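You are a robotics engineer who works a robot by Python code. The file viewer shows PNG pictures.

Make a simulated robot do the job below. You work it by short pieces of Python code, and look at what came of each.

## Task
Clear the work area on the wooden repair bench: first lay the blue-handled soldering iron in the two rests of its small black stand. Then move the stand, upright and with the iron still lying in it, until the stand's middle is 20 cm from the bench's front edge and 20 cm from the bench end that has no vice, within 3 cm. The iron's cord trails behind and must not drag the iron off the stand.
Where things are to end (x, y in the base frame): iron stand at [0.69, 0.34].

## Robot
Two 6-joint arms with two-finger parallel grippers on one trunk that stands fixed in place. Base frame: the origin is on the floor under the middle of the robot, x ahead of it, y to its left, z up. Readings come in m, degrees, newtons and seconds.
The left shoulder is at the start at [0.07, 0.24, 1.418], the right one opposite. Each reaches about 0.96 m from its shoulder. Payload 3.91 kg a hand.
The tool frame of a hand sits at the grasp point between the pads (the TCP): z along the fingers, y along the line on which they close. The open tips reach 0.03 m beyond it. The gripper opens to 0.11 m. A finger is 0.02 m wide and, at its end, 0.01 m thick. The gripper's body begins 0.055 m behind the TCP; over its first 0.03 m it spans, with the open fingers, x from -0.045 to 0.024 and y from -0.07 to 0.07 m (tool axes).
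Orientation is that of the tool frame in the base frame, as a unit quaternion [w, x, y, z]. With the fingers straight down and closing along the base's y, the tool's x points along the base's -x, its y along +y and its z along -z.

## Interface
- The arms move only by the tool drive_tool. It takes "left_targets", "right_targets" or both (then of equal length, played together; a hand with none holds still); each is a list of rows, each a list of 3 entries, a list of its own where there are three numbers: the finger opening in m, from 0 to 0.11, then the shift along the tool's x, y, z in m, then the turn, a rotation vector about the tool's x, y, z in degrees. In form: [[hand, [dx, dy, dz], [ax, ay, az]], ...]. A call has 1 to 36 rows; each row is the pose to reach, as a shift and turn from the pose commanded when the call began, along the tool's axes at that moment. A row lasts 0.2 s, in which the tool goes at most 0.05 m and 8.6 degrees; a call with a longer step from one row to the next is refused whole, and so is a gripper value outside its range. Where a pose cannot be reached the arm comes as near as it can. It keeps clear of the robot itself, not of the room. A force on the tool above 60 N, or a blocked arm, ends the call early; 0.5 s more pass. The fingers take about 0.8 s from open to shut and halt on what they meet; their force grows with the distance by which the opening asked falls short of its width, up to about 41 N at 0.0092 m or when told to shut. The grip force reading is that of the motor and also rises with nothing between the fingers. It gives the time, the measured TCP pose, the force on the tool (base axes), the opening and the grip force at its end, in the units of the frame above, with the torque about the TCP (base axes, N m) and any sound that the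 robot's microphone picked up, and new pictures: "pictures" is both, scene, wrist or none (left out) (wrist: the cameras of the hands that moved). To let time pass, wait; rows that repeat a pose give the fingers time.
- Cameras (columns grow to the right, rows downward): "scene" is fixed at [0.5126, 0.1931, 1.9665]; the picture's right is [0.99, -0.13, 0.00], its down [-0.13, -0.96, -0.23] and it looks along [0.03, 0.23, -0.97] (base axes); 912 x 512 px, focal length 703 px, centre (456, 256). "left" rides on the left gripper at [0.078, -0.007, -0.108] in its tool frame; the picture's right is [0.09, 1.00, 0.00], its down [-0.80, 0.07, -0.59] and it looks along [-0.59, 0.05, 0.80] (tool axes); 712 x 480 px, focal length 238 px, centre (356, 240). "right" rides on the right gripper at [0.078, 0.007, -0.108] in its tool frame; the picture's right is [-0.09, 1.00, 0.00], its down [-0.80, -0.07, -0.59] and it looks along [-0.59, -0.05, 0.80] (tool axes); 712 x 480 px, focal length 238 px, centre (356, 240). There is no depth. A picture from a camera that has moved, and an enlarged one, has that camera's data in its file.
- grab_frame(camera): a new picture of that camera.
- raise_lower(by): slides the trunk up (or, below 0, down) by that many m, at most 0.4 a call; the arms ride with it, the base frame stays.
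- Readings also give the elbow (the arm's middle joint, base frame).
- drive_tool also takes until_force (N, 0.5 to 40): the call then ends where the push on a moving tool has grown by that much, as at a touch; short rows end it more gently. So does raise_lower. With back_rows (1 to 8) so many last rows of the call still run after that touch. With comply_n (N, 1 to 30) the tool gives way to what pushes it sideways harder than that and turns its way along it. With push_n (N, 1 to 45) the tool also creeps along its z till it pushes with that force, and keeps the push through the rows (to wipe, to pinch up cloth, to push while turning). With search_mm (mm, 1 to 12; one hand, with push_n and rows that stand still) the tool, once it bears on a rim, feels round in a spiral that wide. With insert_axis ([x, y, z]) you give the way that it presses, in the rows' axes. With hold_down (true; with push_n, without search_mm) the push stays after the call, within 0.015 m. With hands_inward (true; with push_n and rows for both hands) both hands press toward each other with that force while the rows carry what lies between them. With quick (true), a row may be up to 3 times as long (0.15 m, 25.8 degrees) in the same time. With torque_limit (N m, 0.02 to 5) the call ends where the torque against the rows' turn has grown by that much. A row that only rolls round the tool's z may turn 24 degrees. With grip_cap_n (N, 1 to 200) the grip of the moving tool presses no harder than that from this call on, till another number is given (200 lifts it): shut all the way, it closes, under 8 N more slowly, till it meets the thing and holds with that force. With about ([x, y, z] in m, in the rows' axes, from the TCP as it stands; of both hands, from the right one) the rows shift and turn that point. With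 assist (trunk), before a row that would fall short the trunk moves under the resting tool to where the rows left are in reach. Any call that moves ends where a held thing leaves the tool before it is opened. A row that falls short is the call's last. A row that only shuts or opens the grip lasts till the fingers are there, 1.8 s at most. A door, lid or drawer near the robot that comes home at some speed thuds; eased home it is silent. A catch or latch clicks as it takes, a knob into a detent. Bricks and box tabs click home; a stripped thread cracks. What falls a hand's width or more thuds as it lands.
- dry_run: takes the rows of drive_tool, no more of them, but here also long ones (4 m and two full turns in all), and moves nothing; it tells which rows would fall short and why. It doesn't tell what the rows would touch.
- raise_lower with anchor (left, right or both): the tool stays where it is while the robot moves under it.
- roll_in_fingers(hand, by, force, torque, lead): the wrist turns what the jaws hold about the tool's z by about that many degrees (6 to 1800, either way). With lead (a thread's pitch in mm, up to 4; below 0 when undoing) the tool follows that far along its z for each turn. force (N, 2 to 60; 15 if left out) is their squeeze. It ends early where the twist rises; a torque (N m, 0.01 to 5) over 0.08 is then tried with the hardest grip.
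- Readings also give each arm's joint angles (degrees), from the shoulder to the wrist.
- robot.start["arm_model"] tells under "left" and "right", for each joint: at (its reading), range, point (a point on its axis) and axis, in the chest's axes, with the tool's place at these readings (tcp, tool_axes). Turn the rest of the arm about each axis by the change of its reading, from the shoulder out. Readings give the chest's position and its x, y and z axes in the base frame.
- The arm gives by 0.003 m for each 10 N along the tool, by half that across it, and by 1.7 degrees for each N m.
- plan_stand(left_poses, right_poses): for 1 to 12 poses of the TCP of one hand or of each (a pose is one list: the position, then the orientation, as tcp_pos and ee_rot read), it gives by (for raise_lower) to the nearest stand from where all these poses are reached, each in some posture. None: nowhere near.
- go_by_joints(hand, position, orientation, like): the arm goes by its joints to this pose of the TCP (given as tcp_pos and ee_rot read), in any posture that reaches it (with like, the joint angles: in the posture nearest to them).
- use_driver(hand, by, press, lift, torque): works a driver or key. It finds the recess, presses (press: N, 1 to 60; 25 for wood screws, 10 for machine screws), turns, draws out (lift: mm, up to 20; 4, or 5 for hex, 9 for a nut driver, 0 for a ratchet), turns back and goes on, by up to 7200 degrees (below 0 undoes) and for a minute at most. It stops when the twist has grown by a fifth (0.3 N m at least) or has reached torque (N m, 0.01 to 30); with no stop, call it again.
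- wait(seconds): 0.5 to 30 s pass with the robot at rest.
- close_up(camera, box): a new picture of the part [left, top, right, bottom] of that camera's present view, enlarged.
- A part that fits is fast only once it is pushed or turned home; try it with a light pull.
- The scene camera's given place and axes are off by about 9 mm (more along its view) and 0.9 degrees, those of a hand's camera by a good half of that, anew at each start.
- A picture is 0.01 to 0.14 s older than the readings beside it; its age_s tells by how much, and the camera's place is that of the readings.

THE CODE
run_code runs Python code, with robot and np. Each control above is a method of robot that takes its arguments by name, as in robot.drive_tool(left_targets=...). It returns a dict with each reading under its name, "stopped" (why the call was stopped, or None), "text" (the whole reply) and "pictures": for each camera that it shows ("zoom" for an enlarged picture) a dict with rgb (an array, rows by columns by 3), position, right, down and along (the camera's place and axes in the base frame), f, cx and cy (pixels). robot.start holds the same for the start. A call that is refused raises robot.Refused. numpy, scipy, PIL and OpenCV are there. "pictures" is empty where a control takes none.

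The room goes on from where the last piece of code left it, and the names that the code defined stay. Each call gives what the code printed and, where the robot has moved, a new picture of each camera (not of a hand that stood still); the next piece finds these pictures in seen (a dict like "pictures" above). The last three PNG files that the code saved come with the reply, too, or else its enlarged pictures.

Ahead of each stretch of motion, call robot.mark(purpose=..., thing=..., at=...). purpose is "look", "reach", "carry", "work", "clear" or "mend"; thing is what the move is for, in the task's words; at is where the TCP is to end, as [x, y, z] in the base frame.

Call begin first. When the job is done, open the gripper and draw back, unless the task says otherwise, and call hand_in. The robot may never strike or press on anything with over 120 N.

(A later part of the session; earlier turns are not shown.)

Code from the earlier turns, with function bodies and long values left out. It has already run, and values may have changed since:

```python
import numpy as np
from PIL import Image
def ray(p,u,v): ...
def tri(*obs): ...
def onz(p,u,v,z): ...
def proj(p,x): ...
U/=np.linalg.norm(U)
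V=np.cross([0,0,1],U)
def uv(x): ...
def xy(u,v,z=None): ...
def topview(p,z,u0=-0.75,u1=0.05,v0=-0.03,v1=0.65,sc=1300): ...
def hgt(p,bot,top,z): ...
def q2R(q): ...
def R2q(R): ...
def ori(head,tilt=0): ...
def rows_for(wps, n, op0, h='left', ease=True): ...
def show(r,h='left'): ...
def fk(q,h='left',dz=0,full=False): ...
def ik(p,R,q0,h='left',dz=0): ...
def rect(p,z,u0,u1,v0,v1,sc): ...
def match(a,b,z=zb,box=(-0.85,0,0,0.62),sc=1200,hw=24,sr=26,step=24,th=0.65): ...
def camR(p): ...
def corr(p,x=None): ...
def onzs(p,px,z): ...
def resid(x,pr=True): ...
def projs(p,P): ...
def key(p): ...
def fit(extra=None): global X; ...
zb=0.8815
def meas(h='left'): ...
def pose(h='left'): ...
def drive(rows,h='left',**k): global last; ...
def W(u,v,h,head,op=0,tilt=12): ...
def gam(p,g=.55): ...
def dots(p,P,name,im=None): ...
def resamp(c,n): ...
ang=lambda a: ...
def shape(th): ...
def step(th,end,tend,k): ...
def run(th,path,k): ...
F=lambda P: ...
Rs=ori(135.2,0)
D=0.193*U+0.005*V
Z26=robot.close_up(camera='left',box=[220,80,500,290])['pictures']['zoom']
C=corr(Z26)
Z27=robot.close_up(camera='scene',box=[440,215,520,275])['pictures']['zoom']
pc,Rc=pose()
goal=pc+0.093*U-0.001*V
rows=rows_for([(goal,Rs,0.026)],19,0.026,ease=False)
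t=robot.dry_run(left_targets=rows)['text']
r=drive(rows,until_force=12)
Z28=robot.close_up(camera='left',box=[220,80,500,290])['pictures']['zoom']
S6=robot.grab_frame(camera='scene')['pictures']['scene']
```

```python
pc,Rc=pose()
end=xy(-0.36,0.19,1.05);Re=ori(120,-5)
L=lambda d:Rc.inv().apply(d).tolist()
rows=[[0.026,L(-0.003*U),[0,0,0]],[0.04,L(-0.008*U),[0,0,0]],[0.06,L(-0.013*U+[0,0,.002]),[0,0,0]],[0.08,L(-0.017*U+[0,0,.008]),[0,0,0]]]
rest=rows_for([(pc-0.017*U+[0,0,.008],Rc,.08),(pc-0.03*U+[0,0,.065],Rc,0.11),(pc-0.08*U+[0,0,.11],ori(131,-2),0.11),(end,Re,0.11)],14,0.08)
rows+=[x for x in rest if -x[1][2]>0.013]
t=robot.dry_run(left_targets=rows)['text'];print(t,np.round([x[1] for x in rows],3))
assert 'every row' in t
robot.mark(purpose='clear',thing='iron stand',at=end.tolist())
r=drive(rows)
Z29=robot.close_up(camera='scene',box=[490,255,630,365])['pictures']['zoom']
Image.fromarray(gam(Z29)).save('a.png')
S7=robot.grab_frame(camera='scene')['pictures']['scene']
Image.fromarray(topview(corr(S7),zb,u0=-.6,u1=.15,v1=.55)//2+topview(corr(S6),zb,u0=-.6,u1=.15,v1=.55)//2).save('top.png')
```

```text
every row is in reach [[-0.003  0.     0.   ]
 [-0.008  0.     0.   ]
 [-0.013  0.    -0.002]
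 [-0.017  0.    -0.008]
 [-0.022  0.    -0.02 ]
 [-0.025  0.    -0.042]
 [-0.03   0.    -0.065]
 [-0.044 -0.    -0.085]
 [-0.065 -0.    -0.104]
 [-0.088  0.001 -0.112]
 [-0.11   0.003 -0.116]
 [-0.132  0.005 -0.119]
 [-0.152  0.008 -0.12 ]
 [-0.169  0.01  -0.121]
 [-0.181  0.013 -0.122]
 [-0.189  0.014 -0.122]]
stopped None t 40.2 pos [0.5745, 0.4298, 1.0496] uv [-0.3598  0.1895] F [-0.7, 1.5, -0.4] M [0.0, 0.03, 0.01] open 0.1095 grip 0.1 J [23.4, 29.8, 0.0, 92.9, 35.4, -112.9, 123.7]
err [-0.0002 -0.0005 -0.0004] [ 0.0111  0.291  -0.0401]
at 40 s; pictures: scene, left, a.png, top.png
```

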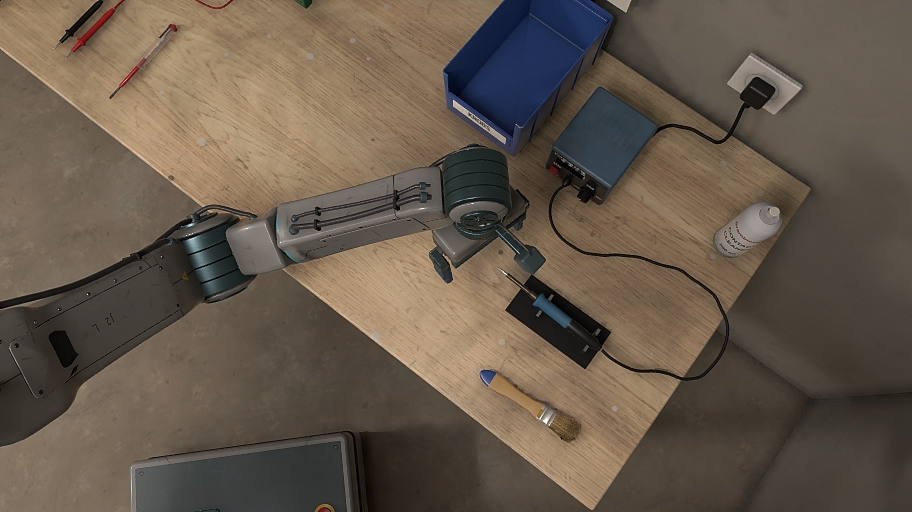

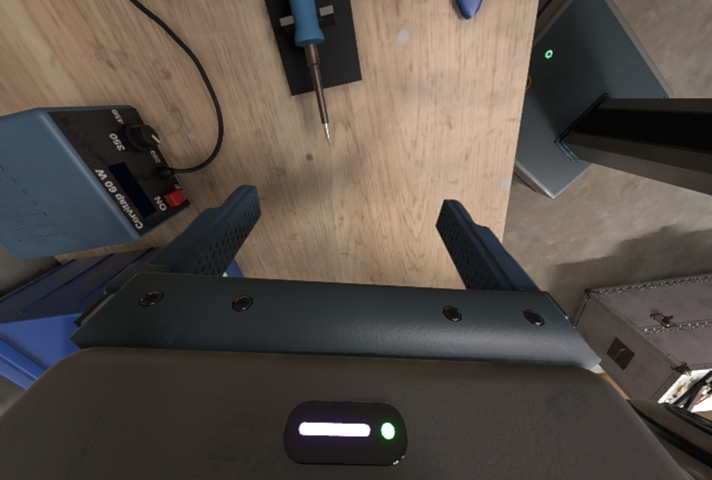

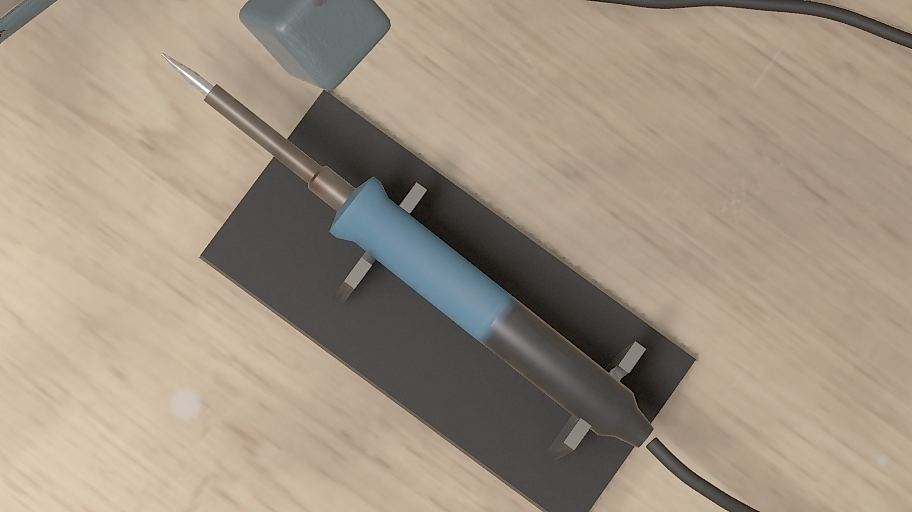

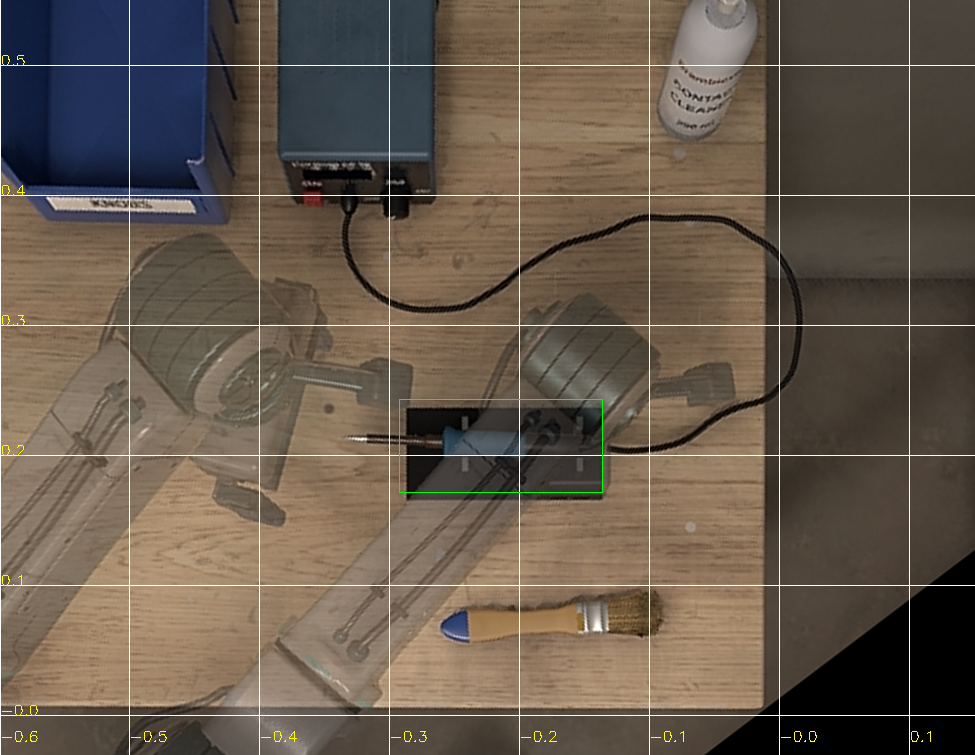

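```python
C=corr(Z29);m=(onz(C,200,257,.8866)+onz(C,696,358,.8866))/2
k=uv(onz(corr(S7),593,510,zb))
print('middle',m,'from end, front',np.abs(uv(m)-k),'to given',np.linalg.norm(m[:2]-[.69,.34]))
print('tip',tri((C,163,54),(corr(seen['left']),329,145)))
```

```text
middle [0.6869 0.3342 0.8866] from end, front [0.1991 0.1934] to given 0.006593010843255179
tip (array([0.6036, 0.4251, 0.9176]), [0.0009, 0.0009])
at 40 s; pictures: none, as the robot has not moved
```

Request:
hand_in()

```text
Handed in.
```

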